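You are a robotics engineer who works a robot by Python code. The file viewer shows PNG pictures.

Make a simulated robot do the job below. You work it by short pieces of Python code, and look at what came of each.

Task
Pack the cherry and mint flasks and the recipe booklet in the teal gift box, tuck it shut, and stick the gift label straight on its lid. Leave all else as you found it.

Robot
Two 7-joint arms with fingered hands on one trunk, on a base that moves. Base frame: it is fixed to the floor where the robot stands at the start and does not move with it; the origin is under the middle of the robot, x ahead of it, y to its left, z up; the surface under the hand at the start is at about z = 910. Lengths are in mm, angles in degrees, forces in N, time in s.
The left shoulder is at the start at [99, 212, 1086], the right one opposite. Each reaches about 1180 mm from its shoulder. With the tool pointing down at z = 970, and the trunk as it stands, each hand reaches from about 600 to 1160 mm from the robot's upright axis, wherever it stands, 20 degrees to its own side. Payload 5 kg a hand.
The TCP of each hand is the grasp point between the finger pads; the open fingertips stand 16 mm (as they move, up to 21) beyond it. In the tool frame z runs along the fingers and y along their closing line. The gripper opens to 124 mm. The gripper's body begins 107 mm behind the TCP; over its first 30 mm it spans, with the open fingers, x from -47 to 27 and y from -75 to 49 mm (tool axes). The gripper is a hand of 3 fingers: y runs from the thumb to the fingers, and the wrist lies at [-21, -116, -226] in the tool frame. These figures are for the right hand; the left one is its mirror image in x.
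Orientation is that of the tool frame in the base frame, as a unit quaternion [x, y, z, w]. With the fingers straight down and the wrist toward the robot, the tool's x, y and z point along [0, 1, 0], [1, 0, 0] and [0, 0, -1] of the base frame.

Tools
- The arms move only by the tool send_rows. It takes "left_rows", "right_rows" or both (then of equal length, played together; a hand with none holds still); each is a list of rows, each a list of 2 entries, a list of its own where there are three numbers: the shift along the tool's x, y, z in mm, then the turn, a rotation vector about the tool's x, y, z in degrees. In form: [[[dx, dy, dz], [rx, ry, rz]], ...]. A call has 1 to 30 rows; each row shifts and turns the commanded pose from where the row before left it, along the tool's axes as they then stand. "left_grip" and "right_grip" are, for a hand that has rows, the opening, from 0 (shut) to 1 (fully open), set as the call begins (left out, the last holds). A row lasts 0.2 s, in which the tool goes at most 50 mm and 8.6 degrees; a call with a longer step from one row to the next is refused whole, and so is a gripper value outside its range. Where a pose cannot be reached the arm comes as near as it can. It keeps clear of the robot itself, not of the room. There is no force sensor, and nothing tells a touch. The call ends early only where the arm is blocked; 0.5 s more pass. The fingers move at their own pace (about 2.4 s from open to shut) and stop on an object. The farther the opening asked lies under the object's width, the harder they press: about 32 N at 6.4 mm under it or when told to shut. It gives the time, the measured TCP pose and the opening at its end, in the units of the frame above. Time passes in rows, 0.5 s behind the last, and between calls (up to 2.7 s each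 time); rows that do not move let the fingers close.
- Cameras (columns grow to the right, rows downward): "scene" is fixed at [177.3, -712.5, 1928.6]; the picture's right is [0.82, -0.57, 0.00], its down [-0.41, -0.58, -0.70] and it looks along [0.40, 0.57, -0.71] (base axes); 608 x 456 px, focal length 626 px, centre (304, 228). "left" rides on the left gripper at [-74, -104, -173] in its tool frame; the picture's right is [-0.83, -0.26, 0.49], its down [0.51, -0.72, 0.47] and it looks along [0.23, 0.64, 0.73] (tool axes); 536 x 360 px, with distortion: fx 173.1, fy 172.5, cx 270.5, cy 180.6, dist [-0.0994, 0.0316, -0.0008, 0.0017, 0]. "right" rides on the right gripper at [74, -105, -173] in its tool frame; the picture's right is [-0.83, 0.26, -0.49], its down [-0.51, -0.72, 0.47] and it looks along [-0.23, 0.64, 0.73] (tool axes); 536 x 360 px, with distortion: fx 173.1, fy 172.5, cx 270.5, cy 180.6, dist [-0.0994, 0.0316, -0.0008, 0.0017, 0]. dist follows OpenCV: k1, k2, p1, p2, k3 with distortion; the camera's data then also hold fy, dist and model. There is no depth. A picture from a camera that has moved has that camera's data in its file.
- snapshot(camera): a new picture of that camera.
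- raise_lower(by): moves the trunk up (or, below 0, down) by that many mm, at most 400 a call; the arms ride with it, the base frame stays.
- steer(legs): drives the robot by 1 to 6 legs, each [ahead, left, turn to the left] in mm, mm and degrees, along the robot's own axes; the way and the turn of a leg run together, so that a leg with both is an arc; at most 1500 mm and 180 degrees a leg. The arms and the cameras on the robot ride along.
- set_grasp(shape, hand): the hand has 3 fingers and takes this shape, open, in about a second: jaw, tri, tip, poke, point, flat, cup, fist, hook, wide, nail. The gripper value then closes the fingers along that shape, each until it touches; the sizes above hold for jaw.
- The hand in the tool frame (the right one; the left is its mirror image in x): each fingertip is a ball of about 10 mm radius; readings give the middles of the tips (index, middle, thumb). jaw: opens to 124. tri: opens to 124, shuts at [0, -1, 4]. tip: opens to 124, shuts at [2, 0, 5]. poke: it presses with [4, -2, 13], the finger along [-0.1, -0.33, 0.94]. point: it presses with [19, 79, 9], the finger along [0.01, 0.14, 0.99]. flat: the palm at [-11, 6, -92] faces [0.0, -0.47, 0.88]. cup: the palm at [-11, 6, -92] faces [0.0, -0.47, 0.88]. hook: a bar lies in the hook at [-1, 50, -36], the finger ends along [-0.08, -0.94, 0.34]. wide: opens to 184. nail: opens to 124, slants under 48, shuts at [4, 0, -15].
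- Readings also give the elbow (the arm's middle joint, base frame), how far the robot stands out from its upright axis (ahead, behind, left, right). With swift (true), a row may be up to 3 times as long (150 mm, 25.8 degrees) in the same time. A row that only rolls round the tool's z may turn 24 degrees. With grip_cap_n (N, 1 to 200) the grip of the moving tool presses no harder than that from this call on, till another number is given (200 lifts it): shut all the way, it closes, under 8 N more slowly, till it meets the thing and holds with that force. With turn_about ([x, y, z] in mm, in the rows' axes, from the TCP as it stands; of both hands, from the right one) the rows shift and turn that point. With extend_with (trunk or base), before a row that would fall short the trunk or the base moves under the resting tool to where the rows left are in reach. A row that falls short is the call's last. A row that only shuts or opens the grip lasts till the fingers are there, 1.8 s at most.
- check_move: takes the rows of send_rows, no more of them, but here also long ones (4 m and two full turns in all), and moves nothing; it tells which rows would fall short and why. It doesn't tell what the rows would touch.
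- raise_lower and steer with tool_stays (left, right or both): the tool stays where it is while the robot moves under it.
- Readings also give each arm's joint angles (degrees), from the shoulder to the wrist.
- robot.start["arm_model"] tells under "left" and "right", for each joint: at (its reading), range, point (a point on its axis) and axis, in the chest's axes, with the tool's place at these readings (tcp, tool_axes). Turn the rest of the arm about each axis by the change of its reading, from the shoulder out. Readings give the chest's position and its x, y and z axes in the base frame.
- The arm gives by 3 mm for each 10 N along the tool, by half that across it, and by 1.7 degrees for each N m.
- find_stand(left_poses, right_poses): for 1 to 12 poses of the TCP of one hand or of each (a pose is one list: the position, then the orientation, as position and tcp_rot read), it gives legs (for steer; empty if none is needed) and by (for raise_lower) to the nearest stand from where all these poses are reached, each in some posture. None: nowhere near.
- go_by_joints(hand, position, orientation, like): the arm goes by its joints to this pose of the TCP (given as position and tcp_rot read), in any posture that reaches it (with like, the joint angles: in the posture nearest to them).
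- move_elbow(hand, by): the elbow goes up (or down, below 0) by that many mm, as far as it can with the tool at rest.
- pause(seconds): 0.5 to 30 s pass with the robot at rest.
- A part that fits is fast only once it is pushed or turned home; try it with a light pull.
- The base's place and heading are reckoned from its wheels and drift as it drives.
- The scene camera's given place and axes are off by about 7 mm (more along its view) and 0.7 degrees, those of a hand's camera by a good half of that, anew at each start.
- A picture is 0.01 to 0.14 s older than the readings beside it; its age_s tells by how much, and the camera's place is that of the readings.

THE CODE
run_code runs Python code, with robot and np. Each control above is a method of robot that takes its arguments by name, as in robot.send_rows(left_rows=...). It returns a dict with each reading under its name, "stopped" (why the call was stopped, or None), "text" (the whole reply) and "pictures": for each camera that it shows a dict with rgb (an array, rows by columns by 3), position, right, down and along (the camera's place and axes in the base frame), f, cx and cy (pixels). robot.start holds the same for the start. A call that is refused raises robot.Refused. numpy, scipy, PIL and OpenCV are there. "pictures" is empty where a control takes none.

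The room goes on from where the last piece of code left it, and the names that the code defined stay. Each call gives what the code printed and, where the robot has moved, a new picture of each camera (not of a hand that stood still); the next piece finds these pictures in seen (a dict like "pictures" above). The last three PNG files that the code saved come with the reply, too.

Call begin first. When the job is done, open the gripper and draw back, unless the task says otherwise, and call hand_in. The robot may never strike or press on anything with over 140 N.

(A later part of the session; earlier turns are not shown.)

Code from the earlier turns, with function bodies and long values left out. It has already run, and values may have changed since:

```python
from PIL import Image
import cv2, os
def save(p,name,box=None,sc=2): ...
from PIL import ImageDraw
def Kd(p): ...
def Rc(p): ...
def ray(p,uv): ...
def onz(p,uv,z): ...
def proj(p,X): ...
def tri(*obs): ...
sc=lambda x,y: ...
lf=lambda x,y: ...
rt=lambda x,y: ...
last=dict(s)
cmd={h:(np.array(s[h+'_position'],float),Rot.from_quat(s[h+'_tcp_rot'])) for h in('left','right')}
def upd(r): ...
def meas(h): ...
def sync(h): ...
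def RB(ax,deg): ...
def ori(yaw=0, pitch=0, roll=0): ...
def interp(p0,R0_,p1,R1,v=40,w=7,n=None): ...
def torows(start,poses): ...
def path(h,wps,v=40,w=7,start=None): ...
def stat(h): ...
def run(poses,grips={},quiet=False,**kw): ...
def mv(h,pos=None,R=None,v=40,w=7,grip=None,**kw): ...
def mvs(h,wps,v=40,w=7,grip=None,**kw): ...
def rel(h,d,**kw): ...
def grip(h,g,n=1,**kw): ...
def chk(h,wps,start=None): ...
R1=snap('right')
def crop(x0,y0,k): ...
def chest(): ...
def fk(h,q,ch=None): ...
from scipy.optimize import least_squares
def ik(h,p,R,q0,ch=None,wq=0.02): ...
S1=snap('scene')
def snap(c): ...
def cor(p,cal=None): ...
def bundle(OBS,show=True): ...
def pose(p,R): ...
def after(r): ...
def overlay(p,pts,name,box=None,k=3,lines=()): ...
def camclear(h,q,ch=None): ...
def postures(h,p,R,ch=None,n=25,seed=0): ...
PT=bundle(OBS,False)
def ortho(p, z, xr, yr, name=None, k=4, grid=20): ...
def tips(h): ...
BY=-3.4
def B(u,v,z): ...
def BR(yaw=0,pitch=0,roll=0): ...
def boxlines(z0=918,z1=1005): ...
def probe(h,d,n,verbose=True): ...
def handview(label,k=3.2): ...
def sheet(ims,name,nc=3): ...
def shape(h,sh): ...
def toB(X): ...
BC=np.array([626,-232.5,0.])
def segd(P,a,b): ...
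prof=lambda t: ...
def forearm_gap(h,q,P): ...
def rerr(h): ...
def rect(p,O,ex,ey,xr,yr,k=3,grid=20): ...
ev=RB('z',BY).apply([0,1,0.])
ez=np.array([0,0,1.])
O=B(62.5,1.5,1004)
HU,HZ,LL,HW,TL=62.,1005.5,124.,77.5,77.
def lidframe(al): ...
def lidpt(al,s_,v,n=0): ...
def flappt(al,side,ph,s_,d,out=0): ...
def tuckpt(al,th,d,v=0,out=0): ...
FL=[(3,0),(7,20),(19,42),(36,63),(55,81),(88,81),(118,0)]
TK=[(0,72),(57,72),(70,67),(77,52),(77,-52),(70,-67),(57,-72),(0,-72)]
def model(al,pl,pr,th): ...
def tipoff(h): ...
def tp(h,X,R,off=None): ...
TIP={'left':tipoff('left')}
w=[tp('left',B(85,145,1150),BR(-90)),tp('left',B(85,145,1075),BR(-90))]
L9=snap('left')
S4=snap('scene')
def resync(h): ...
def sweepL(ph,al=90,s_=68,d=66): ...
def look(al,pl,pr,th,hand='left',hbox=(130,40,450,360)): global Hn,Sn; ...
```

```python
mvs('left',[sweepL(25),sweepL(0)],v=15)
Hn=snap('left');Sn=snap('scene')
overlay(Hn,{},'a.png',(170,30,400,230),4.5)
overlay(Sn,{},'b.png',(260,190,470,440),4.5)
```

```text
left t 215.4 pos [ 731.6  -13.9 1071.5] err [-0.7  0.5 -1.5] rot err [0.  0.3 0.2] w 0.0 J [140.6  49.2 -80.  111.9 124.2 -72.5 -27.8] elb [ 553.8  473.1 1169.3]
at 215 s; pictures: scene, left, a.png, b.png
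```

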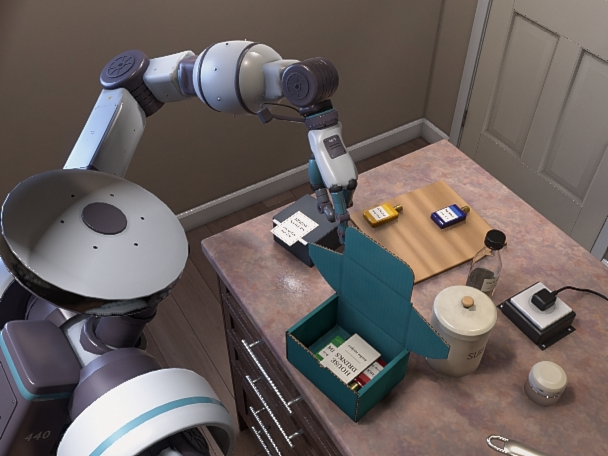

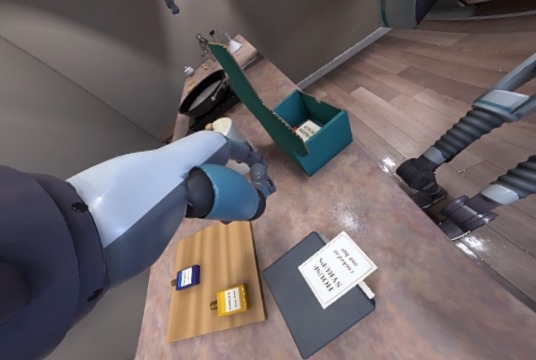

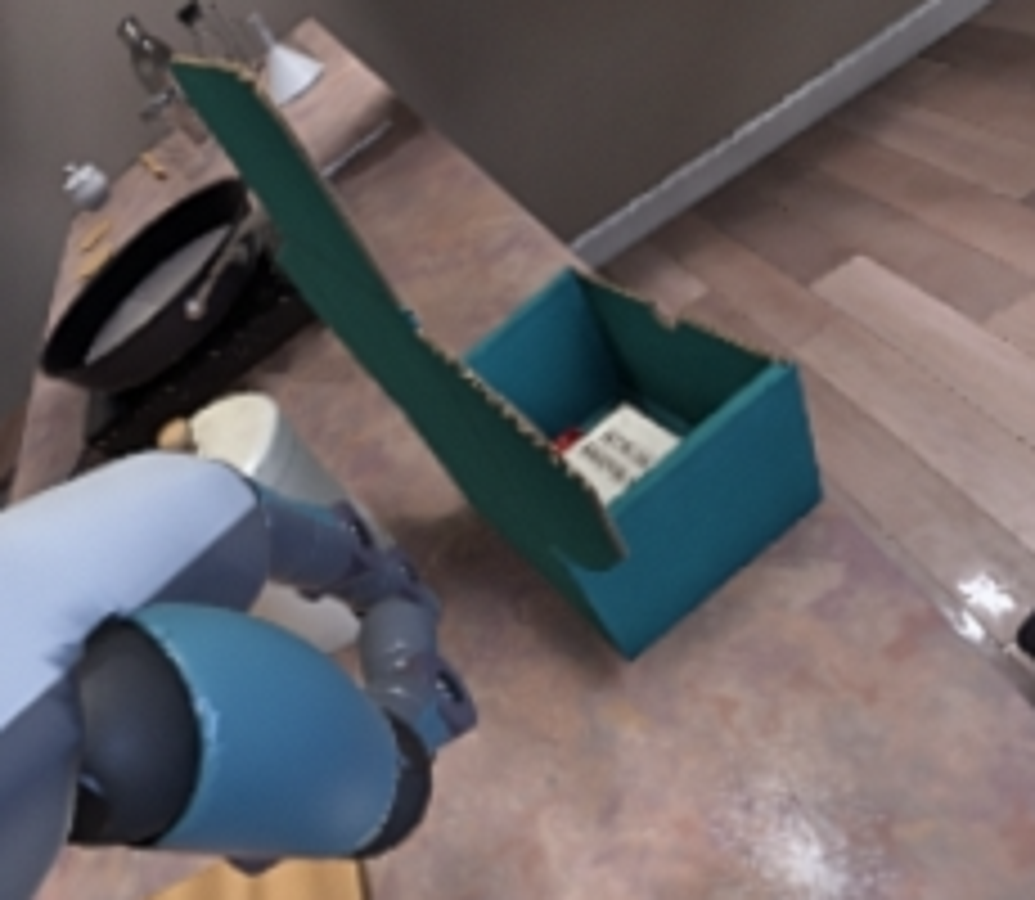

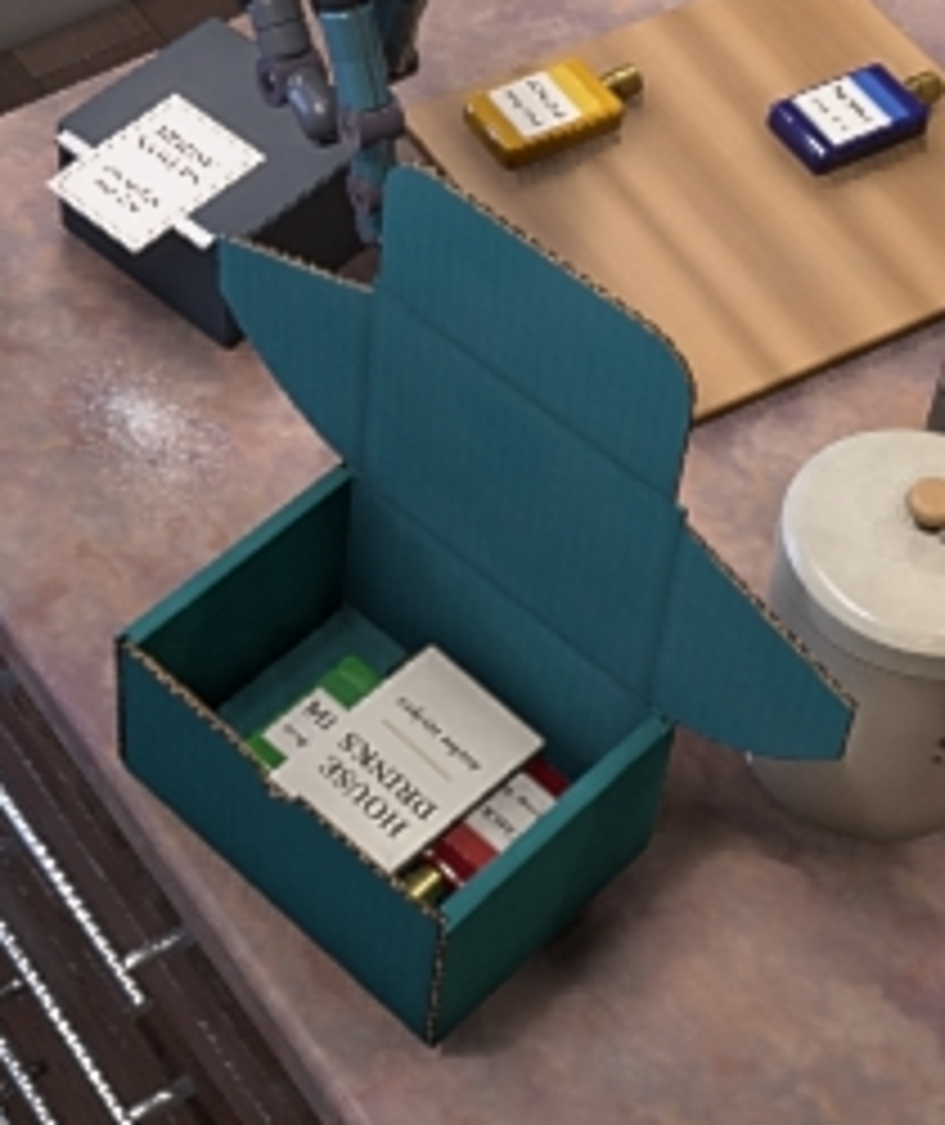

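```python
ST=dict(al=90.,pl=0.,pr=0.,th=0.)
ZB=916.
def kp(n,st):
    al=st['al']
    fixed={'FLt':(-64,89.5,1005.5),'FRt':(-64,-89.5,1005.5),'FLb':(-64,89.5,ZB),'FRb':(-64,-89.5,ZB),'RLb':(64,89.5,ZB),'RRb':(64,-89.5,ZB),'RLt':(64,89.5,1004),'RRt':(64,-89.5,1004)}
    if n in fixed: return np.array(fixed[n],float)
    if n in('lidL','lidR'): return lidpt(al,LL,HW*(1 if n=='lidL' else -1))
    if n[:2] in('fL','fR'): return flappt(al,1 if n[1]=='L' else -1,st['pl' if n[1]=='L' else 'pr'],*{'1':(88,81),'2':(56,81),'0':(118,0)}[n[2]])
    if n in('tL','tR'): return tuckpt(al,st['th'],71,66*(1 if n=='tL' else -1))
def fit(obs,free=('al','pl','pr','th'),pose_=True):
    global BC,BY
    def f(x):
        st=dict(ST);st.update(zip(free,x[3:]));R=RB('z',x[2]);o=[]
        for p,n,uv in obs: o.append(proj(cor(p),np.array([x[0],x[1],0])+R.apply(kp(n,st)))[0]-uv)
        return np.r_[np.concatenate(o),(x-x0)*np.r_[[1e-3 if pose_ else 10]*3,[1e-3]*len(free)]]
    x0=np.r_[BC[:2],BY,[ST[k] for k in free]];r=least_squares(f,x0,loss='soft_l1')
    BC=np.array([r.x[0],r.x[1],0]);BY=r.x[2];ST.update(zip(free,r.x[3:]))
    print('box',BC,round(BY,1),{k:round(v,1) for k,v in ST.items()},'res',np.linalg.norm(f(r.x)[:2*len(obs)].reshape(-1,2),axis=1))
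BC0,BY0=np.array([626,-231,0.]),-3.4
h=crop(170,30,4.5);c=crop(260,190,4.5)
fit([(Sn,'FLt',c(116,640)),(Sn,'FRt',c(443,925)),(Sn,'FLb',c(122,757)),(Sn,'FRb',c(435,1045)),(Sn,'RRt',c(676,727)),(Sn,'fL1',c(219,238)),(Sn,'fR1',c(855,710)),(Sn,'fR2',c(844,760)),(Sn,'lidR',c(683,510)),
     (Hn,'FLt',h(796,362)),(Hn,'FLb',h(822,495)),(Hn,'RLb',h(630,660)),(Hn,'FRt',h(572,266)),(Hn,'fL1',h(626,550))],('al','pl','pr'))
print('table edge',onz(cor(Sn),c(0,618),ZB),onz(cor(Sn),c(350,1120),ZB),'front corners',B(-64,90,0),B(-64,-90,0))
print(last['right_joint angles'])
out=postures('right',B(-62,0,985),BR(0,15),n=40)
```

```text
box [ 608.3 -235.3    0. ] 9.0 {'al': np.float64(89.4), 'pl': np.float64(1.4), 'pr': np.float64(-0.3), 'th': 0.0} res [ 1.   2.2  2.1  1.9  0.5  1.   0.6  1.   0.3  1.9  2.   1.5  1.5 14.5]
table edge [530.8 -66.  916. ] [ 516.6 -337.   916. ] front corners [ 531.  -156.3    0. ] [ 559.1 -334.1    0. ]
[62.6, 106.7, 12.7, 86.4, -85.4, 93.9, -164.2]
at 215 s; pictures: none, as the robot has not moved
```

```python
mvs('left',[(cmd['left'][0]+[10,30,80],None),([720,200,1180],ori(-50))])
r=after(robot.steer(legs=[[-140,-150,0]]));print(last['robot x, y, heading'],last['chest position'])
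r=after(robot.raise_lower(by=150));print(r['text'])
```

```text
left t 217.9 pos [ 719.4  199.8 1179.7] err [-0.6 -0.2 -0.3] rot err [0.1 0.  0.2] w 0.0 J [150.7  70.4 -75.1 113.2 114.6 -83.4   0.9] elb [ 399.7  572.7 1170.1]
[-7.6, -225.9, 0.0] [76.9, -226.2, 1093.0]
time: 222.7
left_position: [584.3, 54.0, 1328.8]
left_tcp_rot: [0.94, 0.343, 0.001, 0.0]
left_grip_width: 0.0
left_shape: point
left_fingertips: [[-18.7, 78.4, 0.2], [13.6, -9.4, -69.5], [-22.5, 38.0, -33.1]]
left_joint angles: [113.0, 59.0, -36.6, 109.6, 103.2, -99.5, 4.6]
left_elbow: [331.7, 386.6, 1228.1]
right_position: [514.9, -945.3, 1438.0]
right_tcp_rot: [0.819, 0.574, 0.002, -0.001]
right_grip_width: 123.8
right_shape: jaw
right_fingertips: [[9.2, 72.0, 3.8], [-16.3, 71.3, 4.9], [-0.4, -72.1, 2.1]]
right_joint angles: [50.1, 114.2, 7.4, 83.6, -77.6, 85.2, -165.5]
right_elbow: [28.0, -872.6, 1424.9]
trunk travel left (down, up): [-420.0, 144.0]
robot x, y, heading: [-7.6, -226.0, 0.0]
stands out: [648.0, 264.0, 706.0, 782.0]
chest position: [51.2, -227.0, 1232.3]
chest axes: [[0.8795, 0.0023, -0.4758], [-0.0026, 1.0, 0.0001], [0.4758, 0.0011, 0.8796]]
at 223 s; pictures: scene, right, left
```

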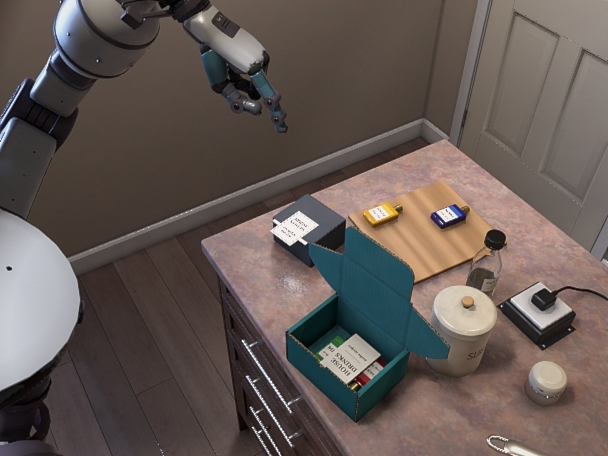

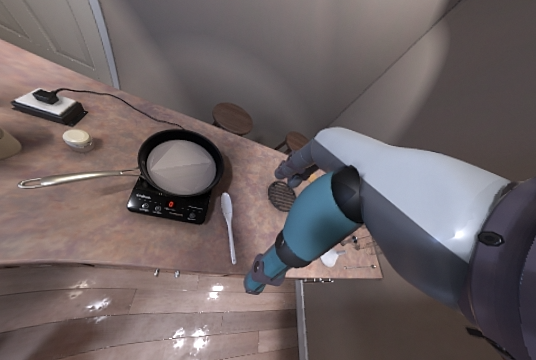

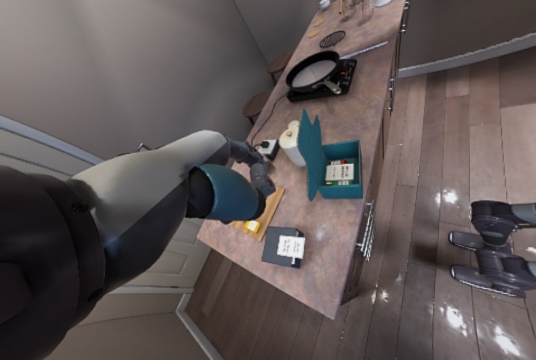

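```python
TIP['right']=TIP['left']*[-1,1,1]
print('hold');o=postures('right',B(-62,20,985),BR(0,15),n=16)
print('hold 0');o=postures('right',B(-62,20,985),BR(0,0),n=16)
print('left flap start');o=postures('left',*sweepL(0),n=10)
print('left flap end');o=postures('left',*sweepL(130),n=10)
print(last['right_joint angles'],last['left_joint angles'])
```

```text
hold
[  34.9  -23.   -21.4  143.9  -24.7 -102.   -10.9] elb [ 151.5 -239.4  794.1] cam (50, 97)
[  94.6   37.2  -75.8  143.9   24.6 -102.1   80.8] elb [ 441.7 -698.9 1068.4] cam (-78, 76)
[-42.6 147.   62.9 143.9  34.6 -83.1 113.1] elb [ 471.2 -671.4 1343.2] cam (-102, 40)
[-42.6 147.   62.9 143.9  34.6 -83.1 113.1] elb [ 471.2 -671.4 1343.2] cam (-102, 40)
[-42.6 147.   62.9 143.9  34.6 -83.1 113.1] elb [ 471.2 -671.4 1343.2] cam (-102, 40)
[-42.6 147.   62.9 143.9  34.6 -83.1 113.1] elb [ 471.2 -671.4 1343.2] cam (-102, 40)
[ 142.6   30.4 -122.1  143.9   35.2  -80.   117.7] elb [ 467.9 -653.9 1380.9] cam (-102, 39)
[  79.6   32.3  -61.4  143.9 -162.   107.3 -112.9] elb [ 408.9 -666.5  971.8] cam (-61, 91)
[ 122.1   37.5 -102.4  143.9 -147.8   90.9  -78.6] elb [ 470.7 -700.8 1241.1] cam (-97, 50)
[ -42.7  147.    63.   143.9 -145.4   83.2  -66.9] elb [ 471.3 -671.4 1342.9] cam (-102, 40)
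[ -42.7  147.    63.   143.9 -145.4   83.2  -66.9] elb [ 471.3 -671.4 1342.9] cam (-102, 40)
hold 0
[  78.8   27.   -52.   137.3   34.  -115.    63.1] elb [ 422.3 -629.6  959.9] cam (-47, 99)
[  94.2   34.7  -67.5  137.3   43.5 -104.7   76.6] elb [ 451.4 -682.8 1066. ] cam (-72, 82)
[-36.7 147.   63.  137.3  55.9 -71.  104.3] elb [ 456.7 -671.4 1384. ] cam (-109, 14)
[-36.7 147.   63.  137.3  55.9 -71.  104.3] elb [ 456.7 -671.4 1384. ] cam (-109, 14)
[-36.7 147.   63.  137.3  55.9 -71.  104.3] elb [ 456.7 -671.4 1384. ] cam (-109, 14)
[-36.7 147.   63.  137.3  55.9 -71.  104.3] elb [ 456.7 -671.4 1384. ] cam (-109, 14)
[ 162.3   20.2 -136.2  137.3   55.7  -52.2  118.7] elb [ 417.5 -580.  1521.1] cam (-105, 32)
[  90.8   33.4  -64.1  137.3 -138.2  107.  -105.9] elb [ 446.7 -674.2 1043. ] cam (-67, 86)
[ 136.3   35.5 -109.9  137.3 -125.    76.6  -79.7] elb [ 463.1 -687.9 1336.7] cam (-106, 25)
[ -36.8  147.    63.1  137.3 -124.1   71.1  -75.7] elb [ 456.8 -671.4 1383.7] cam (-108, 14)
[ -36.8  147.    63.1  137.3 -124.1   71.1  -75.7] elb [ 456.8 -671.4 1383.7] cam (-108, 14)
left flap start
[ 81.   44.1 -25.7 104.7  93.2 -99.  -32.9] elb [ 368.3  307.4 1033. ] cam (77, 78)
[ 161.3  -23.   138.4  104.7 -101.5  -87.1 -142.7] elb [ 416.6 -179.3 1509. ] cam (38, 103)
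[ 166.5  -16.6  147.   104.7 -107.8  -78.8 -140.5] elb [ 401.2 -132.3 1547.8] cam (33, 104)
[ 78.6  40.  -20.4 104.7 -90.2 103.8 147.2] elb [ 376.7  283.6 1009.1] cam (80, 75)
[-37.9 119.6  68.6 104.7 -52.7  59.3 132.5] elb [ 315.3  385.  1317.4] cam (48, 98)
[ 166.4   48.7 -147.   104.7  -27.4   46.6  113.8] elb [ 310.5  332.1 1448.2] cam (36, 103)
left flap end
[  71.8   27.2  -20.2  136.4   56.6 -115.    24.6] elb [388.2 193.5 932.7] cam (3, 109)
[  94.1   52.1  -50.3  136.4 -110.5   86.2 -140.8] elb [ 364.6  345.9 1113.8] cam (-46, 99)
[ 142.8   58.5 -105.3  136.4 -104.1   57.8 -131.5] elb [ 326.   375.  1329.5] cam (-74, 81)
[ -27.6  123.5   63.7  136.4 -103.3   52.  -129.8] elb [ 317.3  366.4 1372.6] cam (-77, 78)
[   3.6  147.    24.7  136.4 -104.4   18.7 -116. ] elb [ 269.   233.2 1580.8] cam (-71, 83)
[50.1, 114.2, 7.4, 83.6, -77.6, 85.2, -165.5] [113.0, 59.0, -36.6, 109.6, 103.2, -99.5, 4.6]
at 223 s; pictures: none, as the robot has not moved
```

```python
r=after(robot.steer(legs=[[-110,0,0]]));print(last['robot x, y, heading'],last['chest position'])
for R in(BR(0,15),BR(0,0)):
    q,e,a=ik('right',B(-62,20,985),R,[100,40,-70,120,50,-90,60]);print(q,e,fk('right',q)[2][3],camclear('right',q))
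for ph in(0,130):
    q,e,a=ik('left',*sweepL(ph),last['left_joint angles']);print(q,e,fk('left',q)[2][3],camclear('left',q))
p=np.array([480,-560,1250.]);R=ori(30,15)
q,e,a=ik('right',p,R,[115,45,-65,115,70,-90,40]);print(q,e,fk('right',q)[2][3])
r=after(robot.go_by_joints(hand='right',position=p.tolist(),orientation=R.as_quat().tolist(),like=q.tolist()));cmd['right']=(meas('right')[0],R);stat('right')
```

```text
[-117.1, -223.9, 0.0] [-58.1, -226.9, 1234.4]
[ 95.3  37.7 -72.8 130.2  26.7 -90.2  72.9] 0.0017466506721162723 [ 332.1 -703.  1077.4] (-84, 70)
[ 99.2  35.2 -70.5 122.9  45.3 -93.2  69. ] 0.0007565929608261013 [ 351.9 -686.  1101.1] (-78, 77)
[ 96.8  43.4 -45.7  85.3  97.5 -90.5 -43.4] 0.004400170719778995 [ 307.1  295.5 1113.3] (82, 72)
[ 94.7  46.2 -50.9 120.9  67.5 -84.2  28.5] 0.0032739382387894415 [ 288.7  311.7 1104.1] (-31, 105)
[116.3  85.  -57.3 124.5  96.4 -64.2  13.8] 0.005338451993814356 [  33.5 -912.3 1241.6]
right t 231.0 pos [ 479.1 -560.4 1249.3] err [0. 0. 0.] rot err [-0.   0.2  0. ] w 123.8 J [102.   83.7 -42.1 124.4  95.4 -66.4  13.9] elb [  40.5 -911.4 1227. ]
at 231 s; pictures: scene, right, left
```

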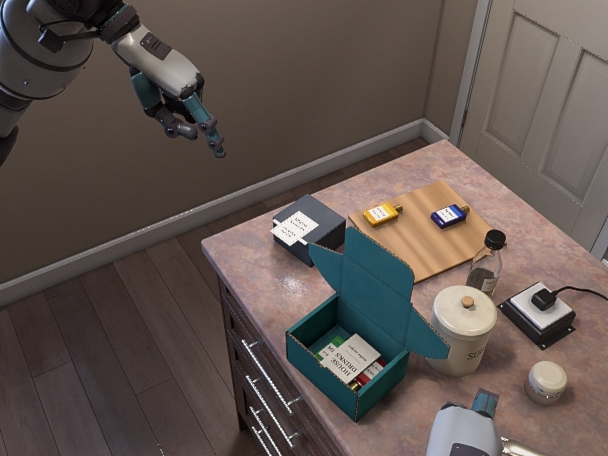

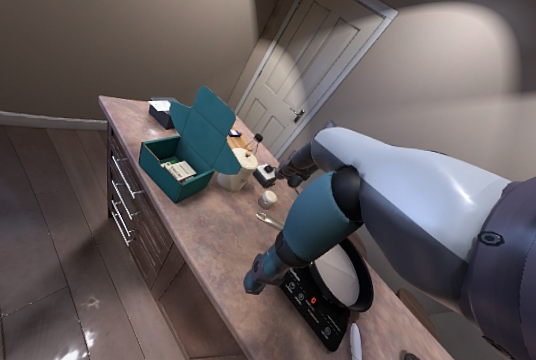

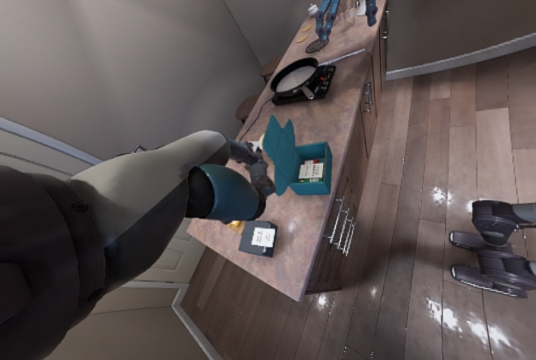

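```python
def both(lw,rw,v=35,w=6,lg=None,rg=None,**kw):
    d={}
    if lw: d['left']=path('left',lw,v,w)
    if rw: d['right']=path('right',rw,v,w)
    return run(d,{'left':lg,'right':rg},**kw)
def lookall(k=(3,3),lb=(150,20,450,320),rb=(80,20,380,320),sb=(250,170,480,440),draw=True):
    global Ln,Rn,Sn,cl,cr,cs_
    Ln=snap('left');Rn=snap('right');Sn=snap('scene');m=model(**ST) if draw else ()
    overlay(Ln,{},'a.png',lb,k[0],m);overlay(Rn,{},'b.png',rb,k[1],m);overlay(Sn,{},'c.png',sb,3.5,m)
    cl=crop(*lb[:2],k[0]);cr=crop(*rb[:2],k[1]);cs_=crop(*sb[:2],3.5)
both([tp('left',B(20,220,1130),BR(-90))],[(B(-90,-40,1120),BR(0,10)),(B(-63,25,1050),BR(0,10))],rg=34/124)
lookall()
```

```text
left t 234.6 pos [ 601.5   67.5 1130.6] err [ 1.4 -0.2  1.1] rot err [-0.2 -0.1 -0. ] w 0.0 J [ 96.5  52.1 -40.6  92.5 103.9 -95.  -41.4] elb [ 255.1  348.5 1133.4]
right t 234.6 pos [ 542.5 -220.  1051.7] err [0.4 0.4 1.7] rot err [-0.2 -0.1  0.3] w 34.3 J [102.   35.3 -68.2 127.9  40.1 -95.3  70.6] elb [ 357.4 -684.7 1119.6]
at 235 s; pictures: scene, right, left, a.png, b.png, c.png
```

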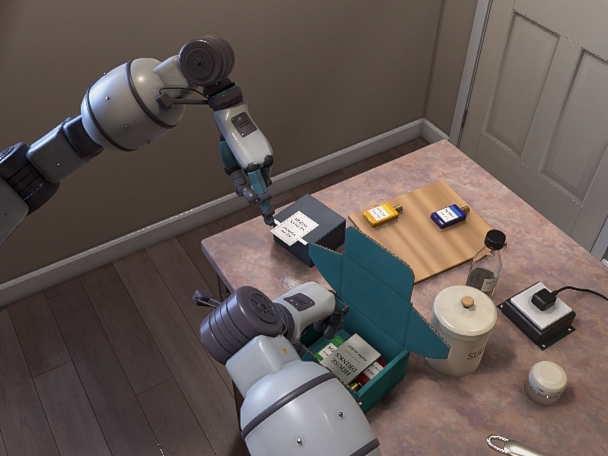

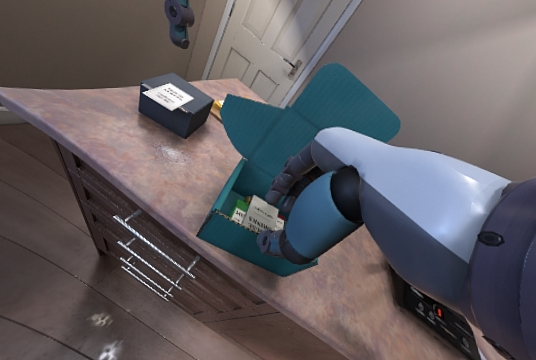

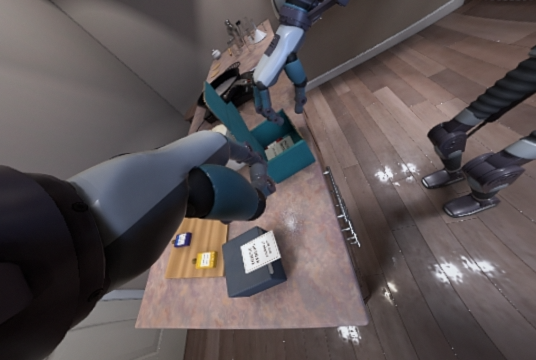

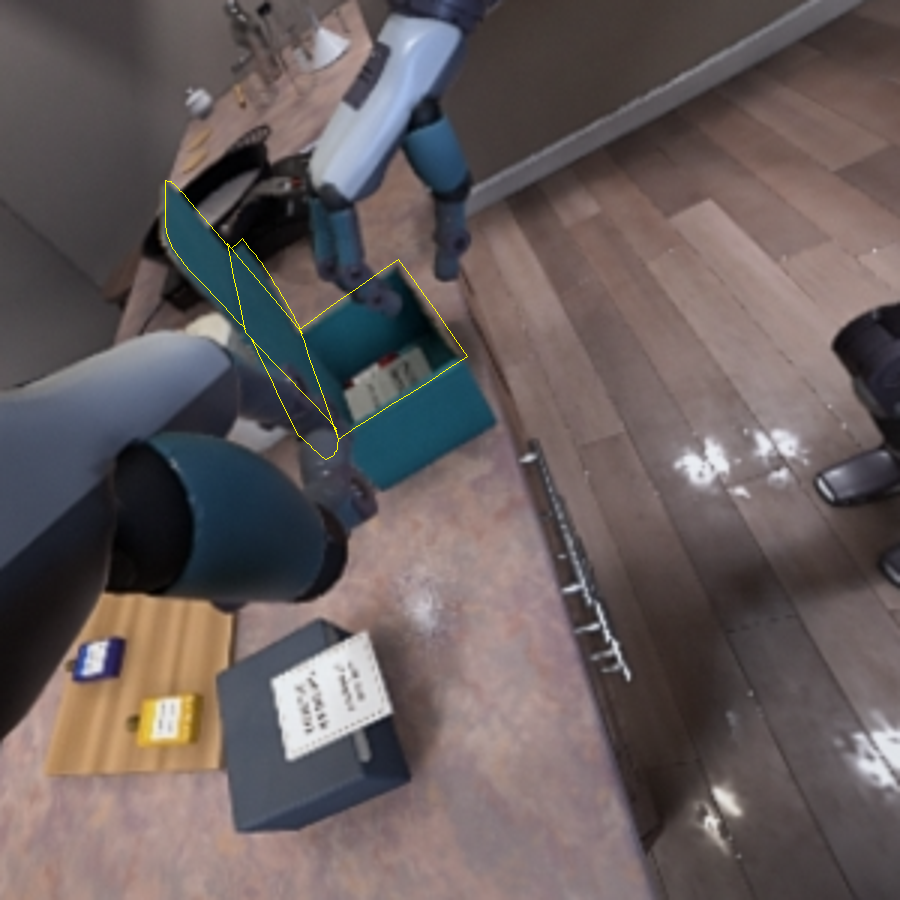

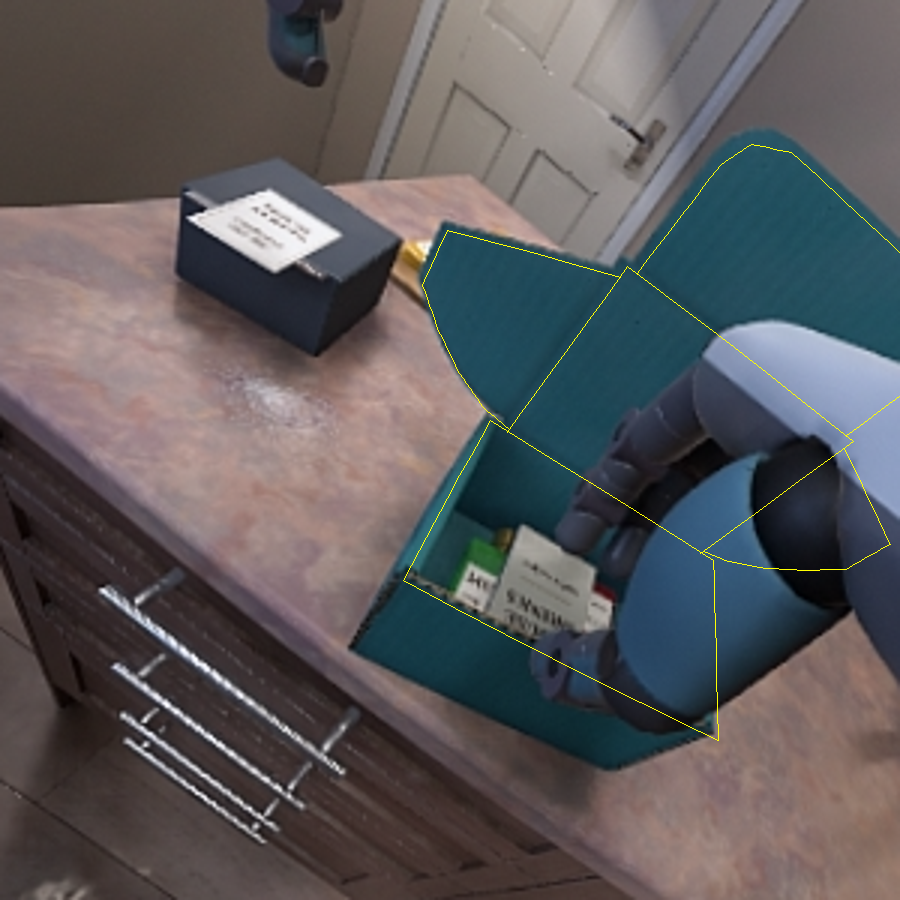

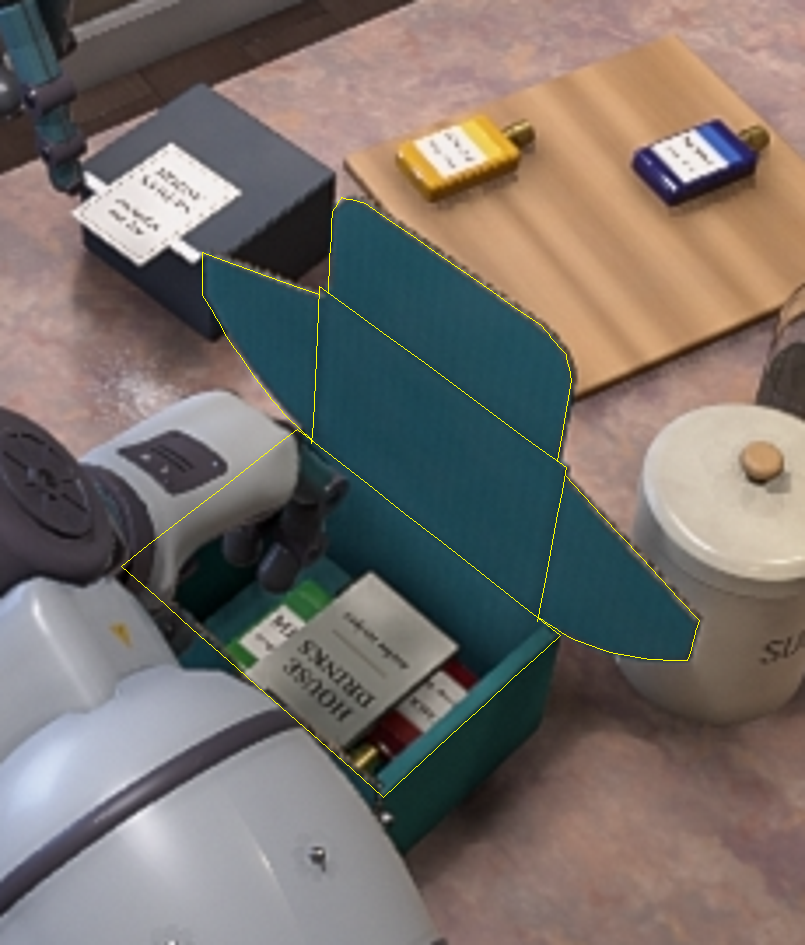

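```python
def caps(*nodes):
    out=[]
    for a,b in zip(nodes[:-1],nodes[1:]):
        a=np.array(a,float);b=np.array(b,float);n=max(2,int(np.linalg.norm(a[:3]-b[:3])/9)+1);out+=list(np.linspace(a,b,n))
    return out
COM=[np.array([21,-116,-226,60.])]+caps((21,-95,-198,36),(21,-68,-163,36))+caps((3,-55,-140,26),(-9,44,-99,15))+caps((28,-55,-145,22),(25,44,-99,15))+caps((-74,-104,-173,20),(-60,-100,-175,9),(0,-85,-180,9))
def handsph(sh,w=0):
    o=w/2
    if sh=='jaw':
        th=caps((-2,-32,-122,17),(0,-29-o*.6,-66,17),(0,-14-o*.95,-22,13),(0,-10-o,3,10))
        ix=caps((-9,44,-99,13),(-9,30+o*.75,-45,13),(-9,19+o*.95,-15,12),(-8,10+o,5,10))
        md=caps((24,44,-99,13),(22,46+o*.65,-38,13),(19,32+o*.85,-10,12),(16,10+o,5,10))
    if sh=='tip':
        th=caps((-2,-32,-122,17),(0,-29-o*.6,-62,17),(0,-14-o*.95,-20,13),(0,-10-o,3,10))
        ix=caps((-9,44,-99,13),(-6,27+o*.95,-45,13),(-4,17+o*1.1,-15,12),(-2,10+o,5,10))
        md=caps((24,44,-99,13),(22,38,-40,13),(17,8,-38,12),(13,-4,-62,10))
    if sh=='point':
        th=caps((-2,-28,-122,17),(-18,-13,-75,17),(-24,20,-45,13),(-23,40,-33,10))
        ix=caps((-9,44,-99,13),(-14,67,-53,13),(-17,77,-23,12),(-19,79,0,10))
        md=caps((24,44,-99,13),(22,38,-38,13),(18,2,-41,12),(14,-10,-64,10))
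    if sh=='poke':
        th=caps((-2,-30,-122,17),(-10,-47,-68,17),(-16,-16,-36,13),(-20,1,-43,10))
        ix=caps((-9,44,-99,13),(-6,23,-45,13),(-5,13,-15,12),(-3.6,3,5,10))
        md=caps((24,44,-99,13),(22,47,-38,13),(18,14,-34,12),(13,-4,-51,10))
    parts=[COM,th,ix,md];lab=sum([[n]*len(p) for n,p in zip(('body','thumb','index','middle'),parts)],[])
    return np.array(sum(parts,[])),np.array(lab)
def hs(h,pose_,sh,w=0):
    S,lab=handsph(sh,w);S=S.copy()
    if h=='right': S[:,0]*=-1
    S[:,:3]=pose_[0]+pose_[1].apply(S[:,:3]);return S,lab
def gap(A,Bb):
    (a,la),(b,lb)=A,Bb;D=np.linalg.norm(a[:,None,:3]-b[None,:,:3],axis=2)-a[:,None,3]-b[None,:,3];i,j=np.unravel_index(D.argmin(),D.shape);return round(float(D.min())),str(la[i]),str(lb[j])
from matplotlib.path import Path as MP
```

```text
Traceback (most recent call last):
  File "code60", line 34, in <module>
    from matplotlib.path import Path as MP
ModuleNotFoundError: No module named 'matplotlib'
at 235 s; pictures: none, as the robot has not moved
```

```python
def polypts(poly,st=4):
    P=np.array(poly,np.float32);lo=P.min(0);hi=P.max(0)
    g=[(x,y) for x in np.arange(lo[0],hi[0]+.1,st) for y in np.arange(lo[1],hi[1]+.1,st) if cv2.pointPolygonTest(P,(float(x),float(y)),False)>=0]
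    for a,b in zip(P,np.roll(P,1,0)): g+=list(map(tuple,np.linspace(a,b,int(np.linalg.norm(a-b)/st)+2)))
    return np.array(g)
gFL=polypts(FL);gTK=polypts(TK);gLID=polypts([(0,-HW),(LL,-HW),(LL,HW),(0,HW)],5)
def lin(f,g):
    o=f(0,0);return o+np.outer(g[:,0],f(1,0)-o)+np.outer(g[:,1],f(0,1)-o)
gW1=polypts([(-90,ZB),(90,ZB),(90,1005),(-90,1005)],5);gW2=polypts([(-64,ZB),(64,ZB),(64,1000),(-64,1000)],5)
def boxparts(al,pl,pr,th):
    P={'lid':lin(lambda a,b:lidpt(al,a,b),gLID),'flapL':lin(lambda a,b:flappt(al,1,pl,a,b),gFL),'flapR':lin(lambda a,b:flappt(al,-1,pr,a,b),gFL),'tuck':lin(lambda a,b:tuckpt(al,th,a,b),gTK),
       'front':lin(lambda a,b:np.array([-62.5,a,b]),gW1),'wallL':lin(lambda a,b:np.array([a,85,b]),gW2),'wallR':lin(lambda a,b:np.array([a,-85,b]),gW2)}
    return {k:(np.c_[BC+RB('z',BY).apply(v),np.full(len(v),5 if k[:4]=='wall' else 1.5)],np.array([k]*len(v))) for k,v in P.items()}
JAR=(np.array([[797+40*np.cos(a),-325+40*np.sin(a),z,25] for a in np.linspace(0,6.28,12) for z in(950,990,1030)]+[[797,-325,1065,18]]),np.array(['jar']*37))
def boxgaps(H,st,lim=15):
    P=boxparts(**st);P['jar']=JAR
    return [g for g in(gap(H,v) for v in P.values()) if g[0]<lim]
def sweep(h,ph,al=90,s_=66,d=66):
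    sg=1 if h=='left' else -1
    return tp(h,B(*flappt(al,sg,ph,s_,d,12)),BR(sg*(-92+max(0,ph-80)*0.3)))
for v,pit in[(25,10),(25,25),(0,20),(-25,15)]:
    HR=hs('right',(B(-62.5,v,982),BR(0,pit)),'jaw',0);print(v,pit)
    for ph in(0,60,90,110,130,145):
        HL=hs('left',sweep('left',ph),'point');st=dict(al=90,pl=ph,pr=0,th=0)
        print('  ',ph,gap(HL,HR),boxgaps(HL,st),[g for g in boxgaps(HR,st) if g[2]!='front'])
```

```text
25 10
   0 (132, 'index', 'body') [(1, 'index', 'flapL')] []
   60 (76, 'index', 'body') [(2, 'index', 'flapL')] []
   90 (41, 'index', 'body') [(2, 'index', 'flapL')] []
   110 (22, 'index', 'body') [(2, 'index', 'flapL')] [(11, 'body', 'flapL')]
   130 (17, 'index', 'body') [(1, 'index', 'flapL'), (13, 'body', 'tuck')] []
   145 (25, 'index', 'body') [(6, 'middle', 'lid'), (0, 'index', 'flapL'), (1, 'body', 'tuck')] []
25 25
   0 (150, 'index', 'index') [(1, 'index', 'flapL')] []
   60 (90, 'index', 'index') [(2, 'index', 'flapL')] []
   90 (57, 'index', 'index') [(2, 'index', 'flapL')] []
   110 (42, 'index', 'index') [(2, 'index', 'flapL')] []
   130 (42, 'index', 'index') [(1, 'index', 'flapL'), (13, 'body', 'tuck')] []
   145 (45, 'index', 'middle') [(6, 'middle', 'lid'), (0, 'index', 'flapL'), (1, 'body', 'tuck')] []
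0 20
   0 (163, 'index', 'index') [(1, 'index', 'flapL')] []
   60 (107, 'index', 'body') [(2, 'index', 'flapL')] []
   90 (72, 'index', 'body') [(2, 'index', 'flapL')] []
   110 (53, 'index', 'body') [(2, 'index', 'flapL')] []
   130 (45, 'index', 'index') [(1, 'index', 'flapL'), (13, 'body', 'tuck')] []
   145 (48, 'index', 'index') [(6, 'middle', 'lid'), (0, 'index', 'flapL'), (1, 'body', 'tuck')] []
-25 15
   0 (176, 'index', 'body') [(1, 'index', 'flapL')] []
   60 (125, 'index', 'body') [(2, 'index', 'flapL')] []
   90 (90, 'index', 'body') [(2, 'index', 'flapL')] []
   110 (69, 'index', 'body') [(2, 'index', 'flapL')] []
   130 (55, 'index', 'body') [(1, 'index', 'flapL'), (13, 'body', 'tuck')] []
   145 (52, 'index', 'body') [(6, 'middle', 'lid'), (0, 'index', 'flapL'), (1, 'body', 'tuck')] []
at 235 s; pictures: none, as the robot has not moved
```

```python
resync('right');resync('left')
HV,HP=28,8
mv('right',B(-63,HV,982),BR(0,HP),v=12)
grip('right',0,n=1,grip_cap_n=30);grip('right',0,n=3);print(last['right_fingertips'],[toB(t) for t in tips('right')])
lookall()
```

```text
right t 236.1 pos [ 542.5 -217.5  981.7] err [ 0.8 -0.1 -0.3] rot err [ 0.  -0.1  0.2] w 34.3 J [ 97.1  35.8 -71.7 126.9  35.2 -92.   71.3] elb [ 339.2 -686.2 1084.6]
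right t 237.8 pos [ 542.3 -217.2  981.6] err [ 0.6  0.2 -0.4] rot err [ 0.1 -0.   0.3] w 0.2 J [ 97.   35.8 -71.7 126.9  35.2 -91.9  71.4] elb [ 339.2 -686.2 1084.6]
right t 238.6 pos [ 541.6 -219.3  982.2] err [-0.1 -1.9  0.2] rot err [ 0.2 -0.1  0.1] w 0.2 J [ 97.   35.8 -71.6 127.   35.2 -91.9  71.5] elb [ 344.7 -692.  1084.2]
[[8.8, 6.3, 6.0], [-15.9, 7.0, 4.9], [0.0, -11.7, 4.9]] [array([-56.3,  35. , 977.2]), array([-55.7,  10.3, 978.3]), array([-74.2,  26.1, 975.7])]
at 239 s; pictures: scene, right, a.png, b.png, c.png
```

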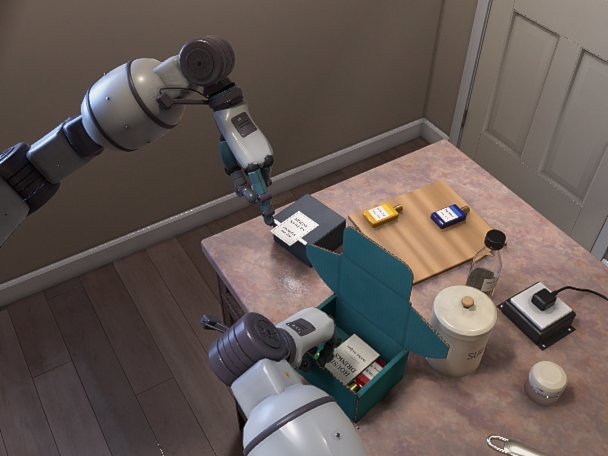

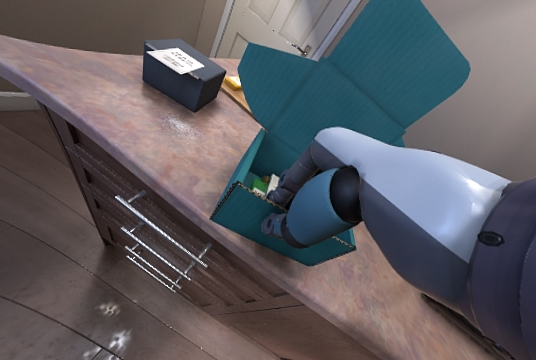

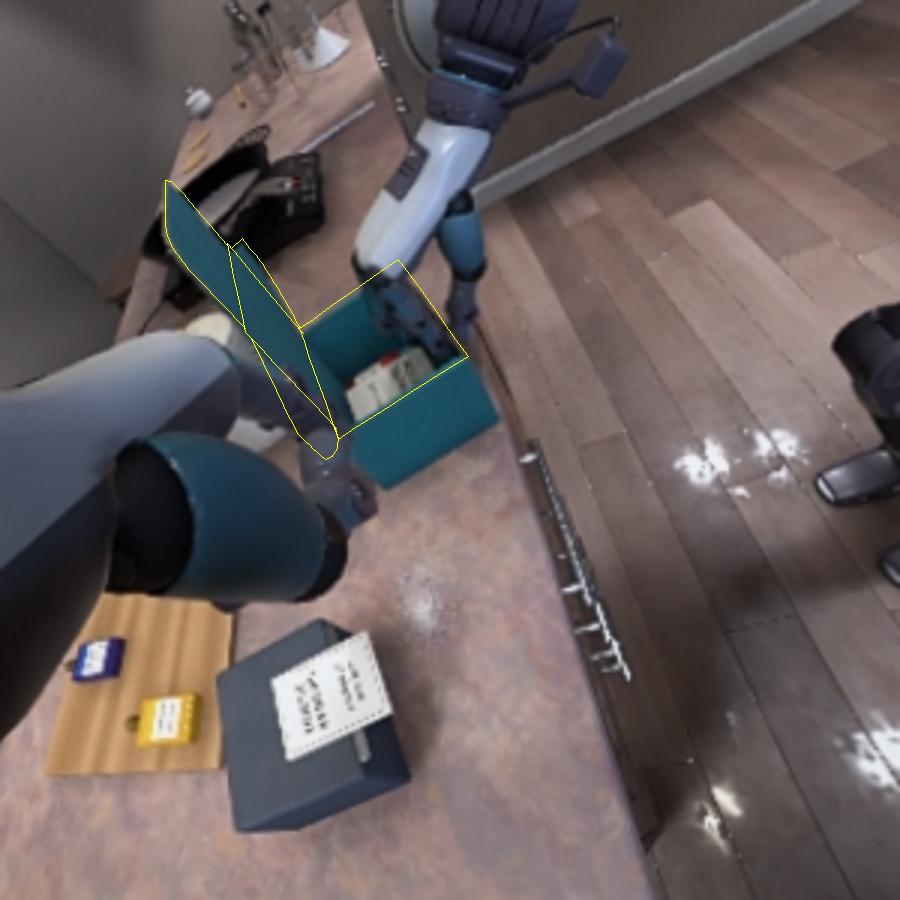

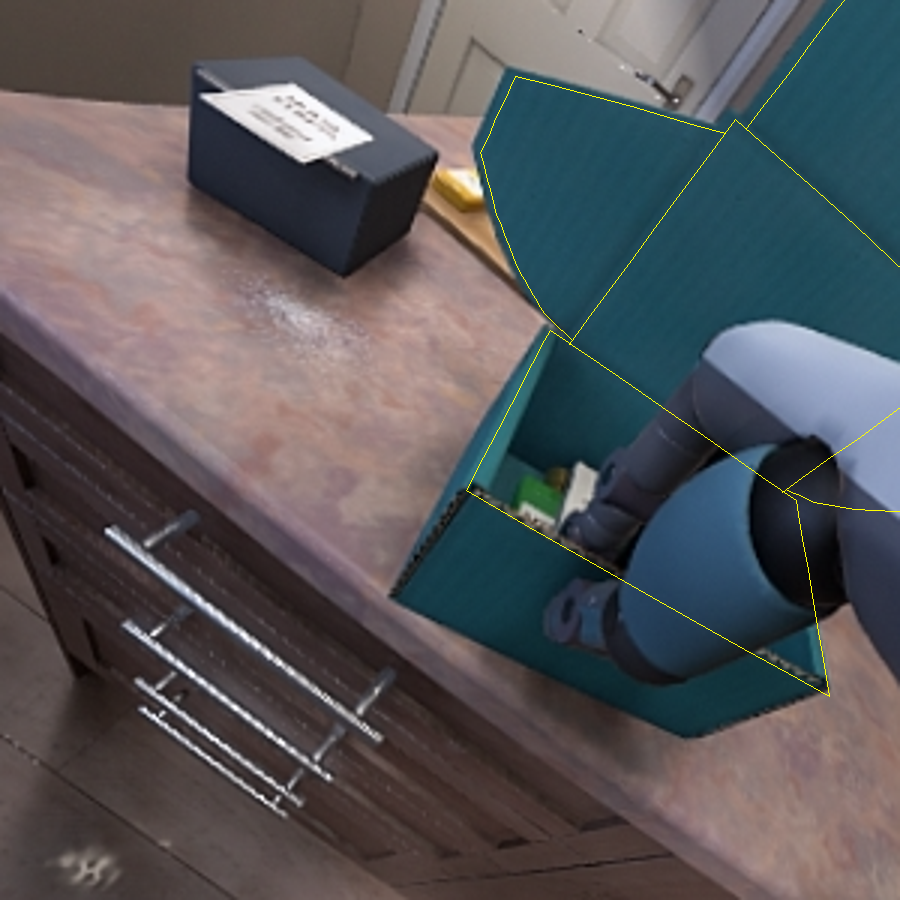

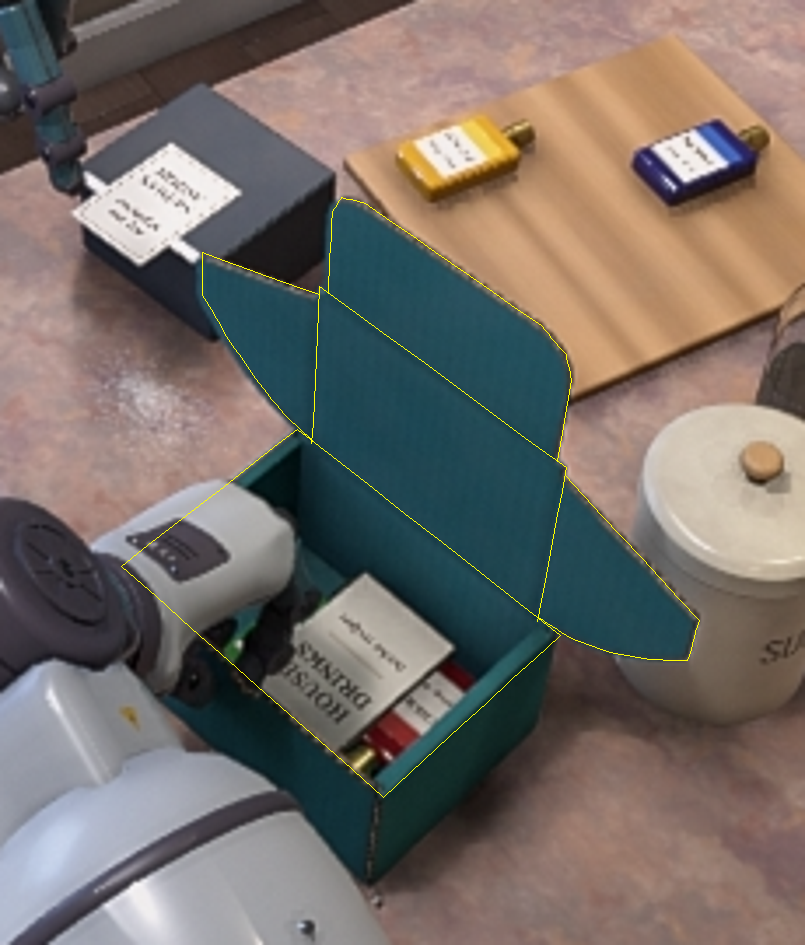

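```python
BC=np.array([632,-229,0.]);BY=-3.4
mv('right',B(-62,HV,982),BR(0,HP),v=6,w=2.5)
mvs('left',[tp('left',B(60,200,1140),BR(-92)),tp('left',B(92,150,1130),BR(-92))],v=25)
lookall()
```

```text
right t 240.4 pos [ 571.9 -198.   982.6] err [ 0.1 -0.6  0.6] rot err [-0.  -0.2 -0. ] w 0.2 J [  97.5   28.7  -72.5  120.5   31.5 -101.1   79.8] elb [ 372.5 -637.5 1081.1]
left t 242.8 pos [ 759.6   -5.3 1131.8] err [0.2 1.1 2.3] rot err [-0.1 -0.2  0.2] w 0.0 J [ 110.5   28.5  -48.4   54.2   97.2 -103.4  -66.4] elb [ 390.6  191.4 1185.2]
at 243 s; pictures: scene, right, left, a.png, b.png, c.png
```

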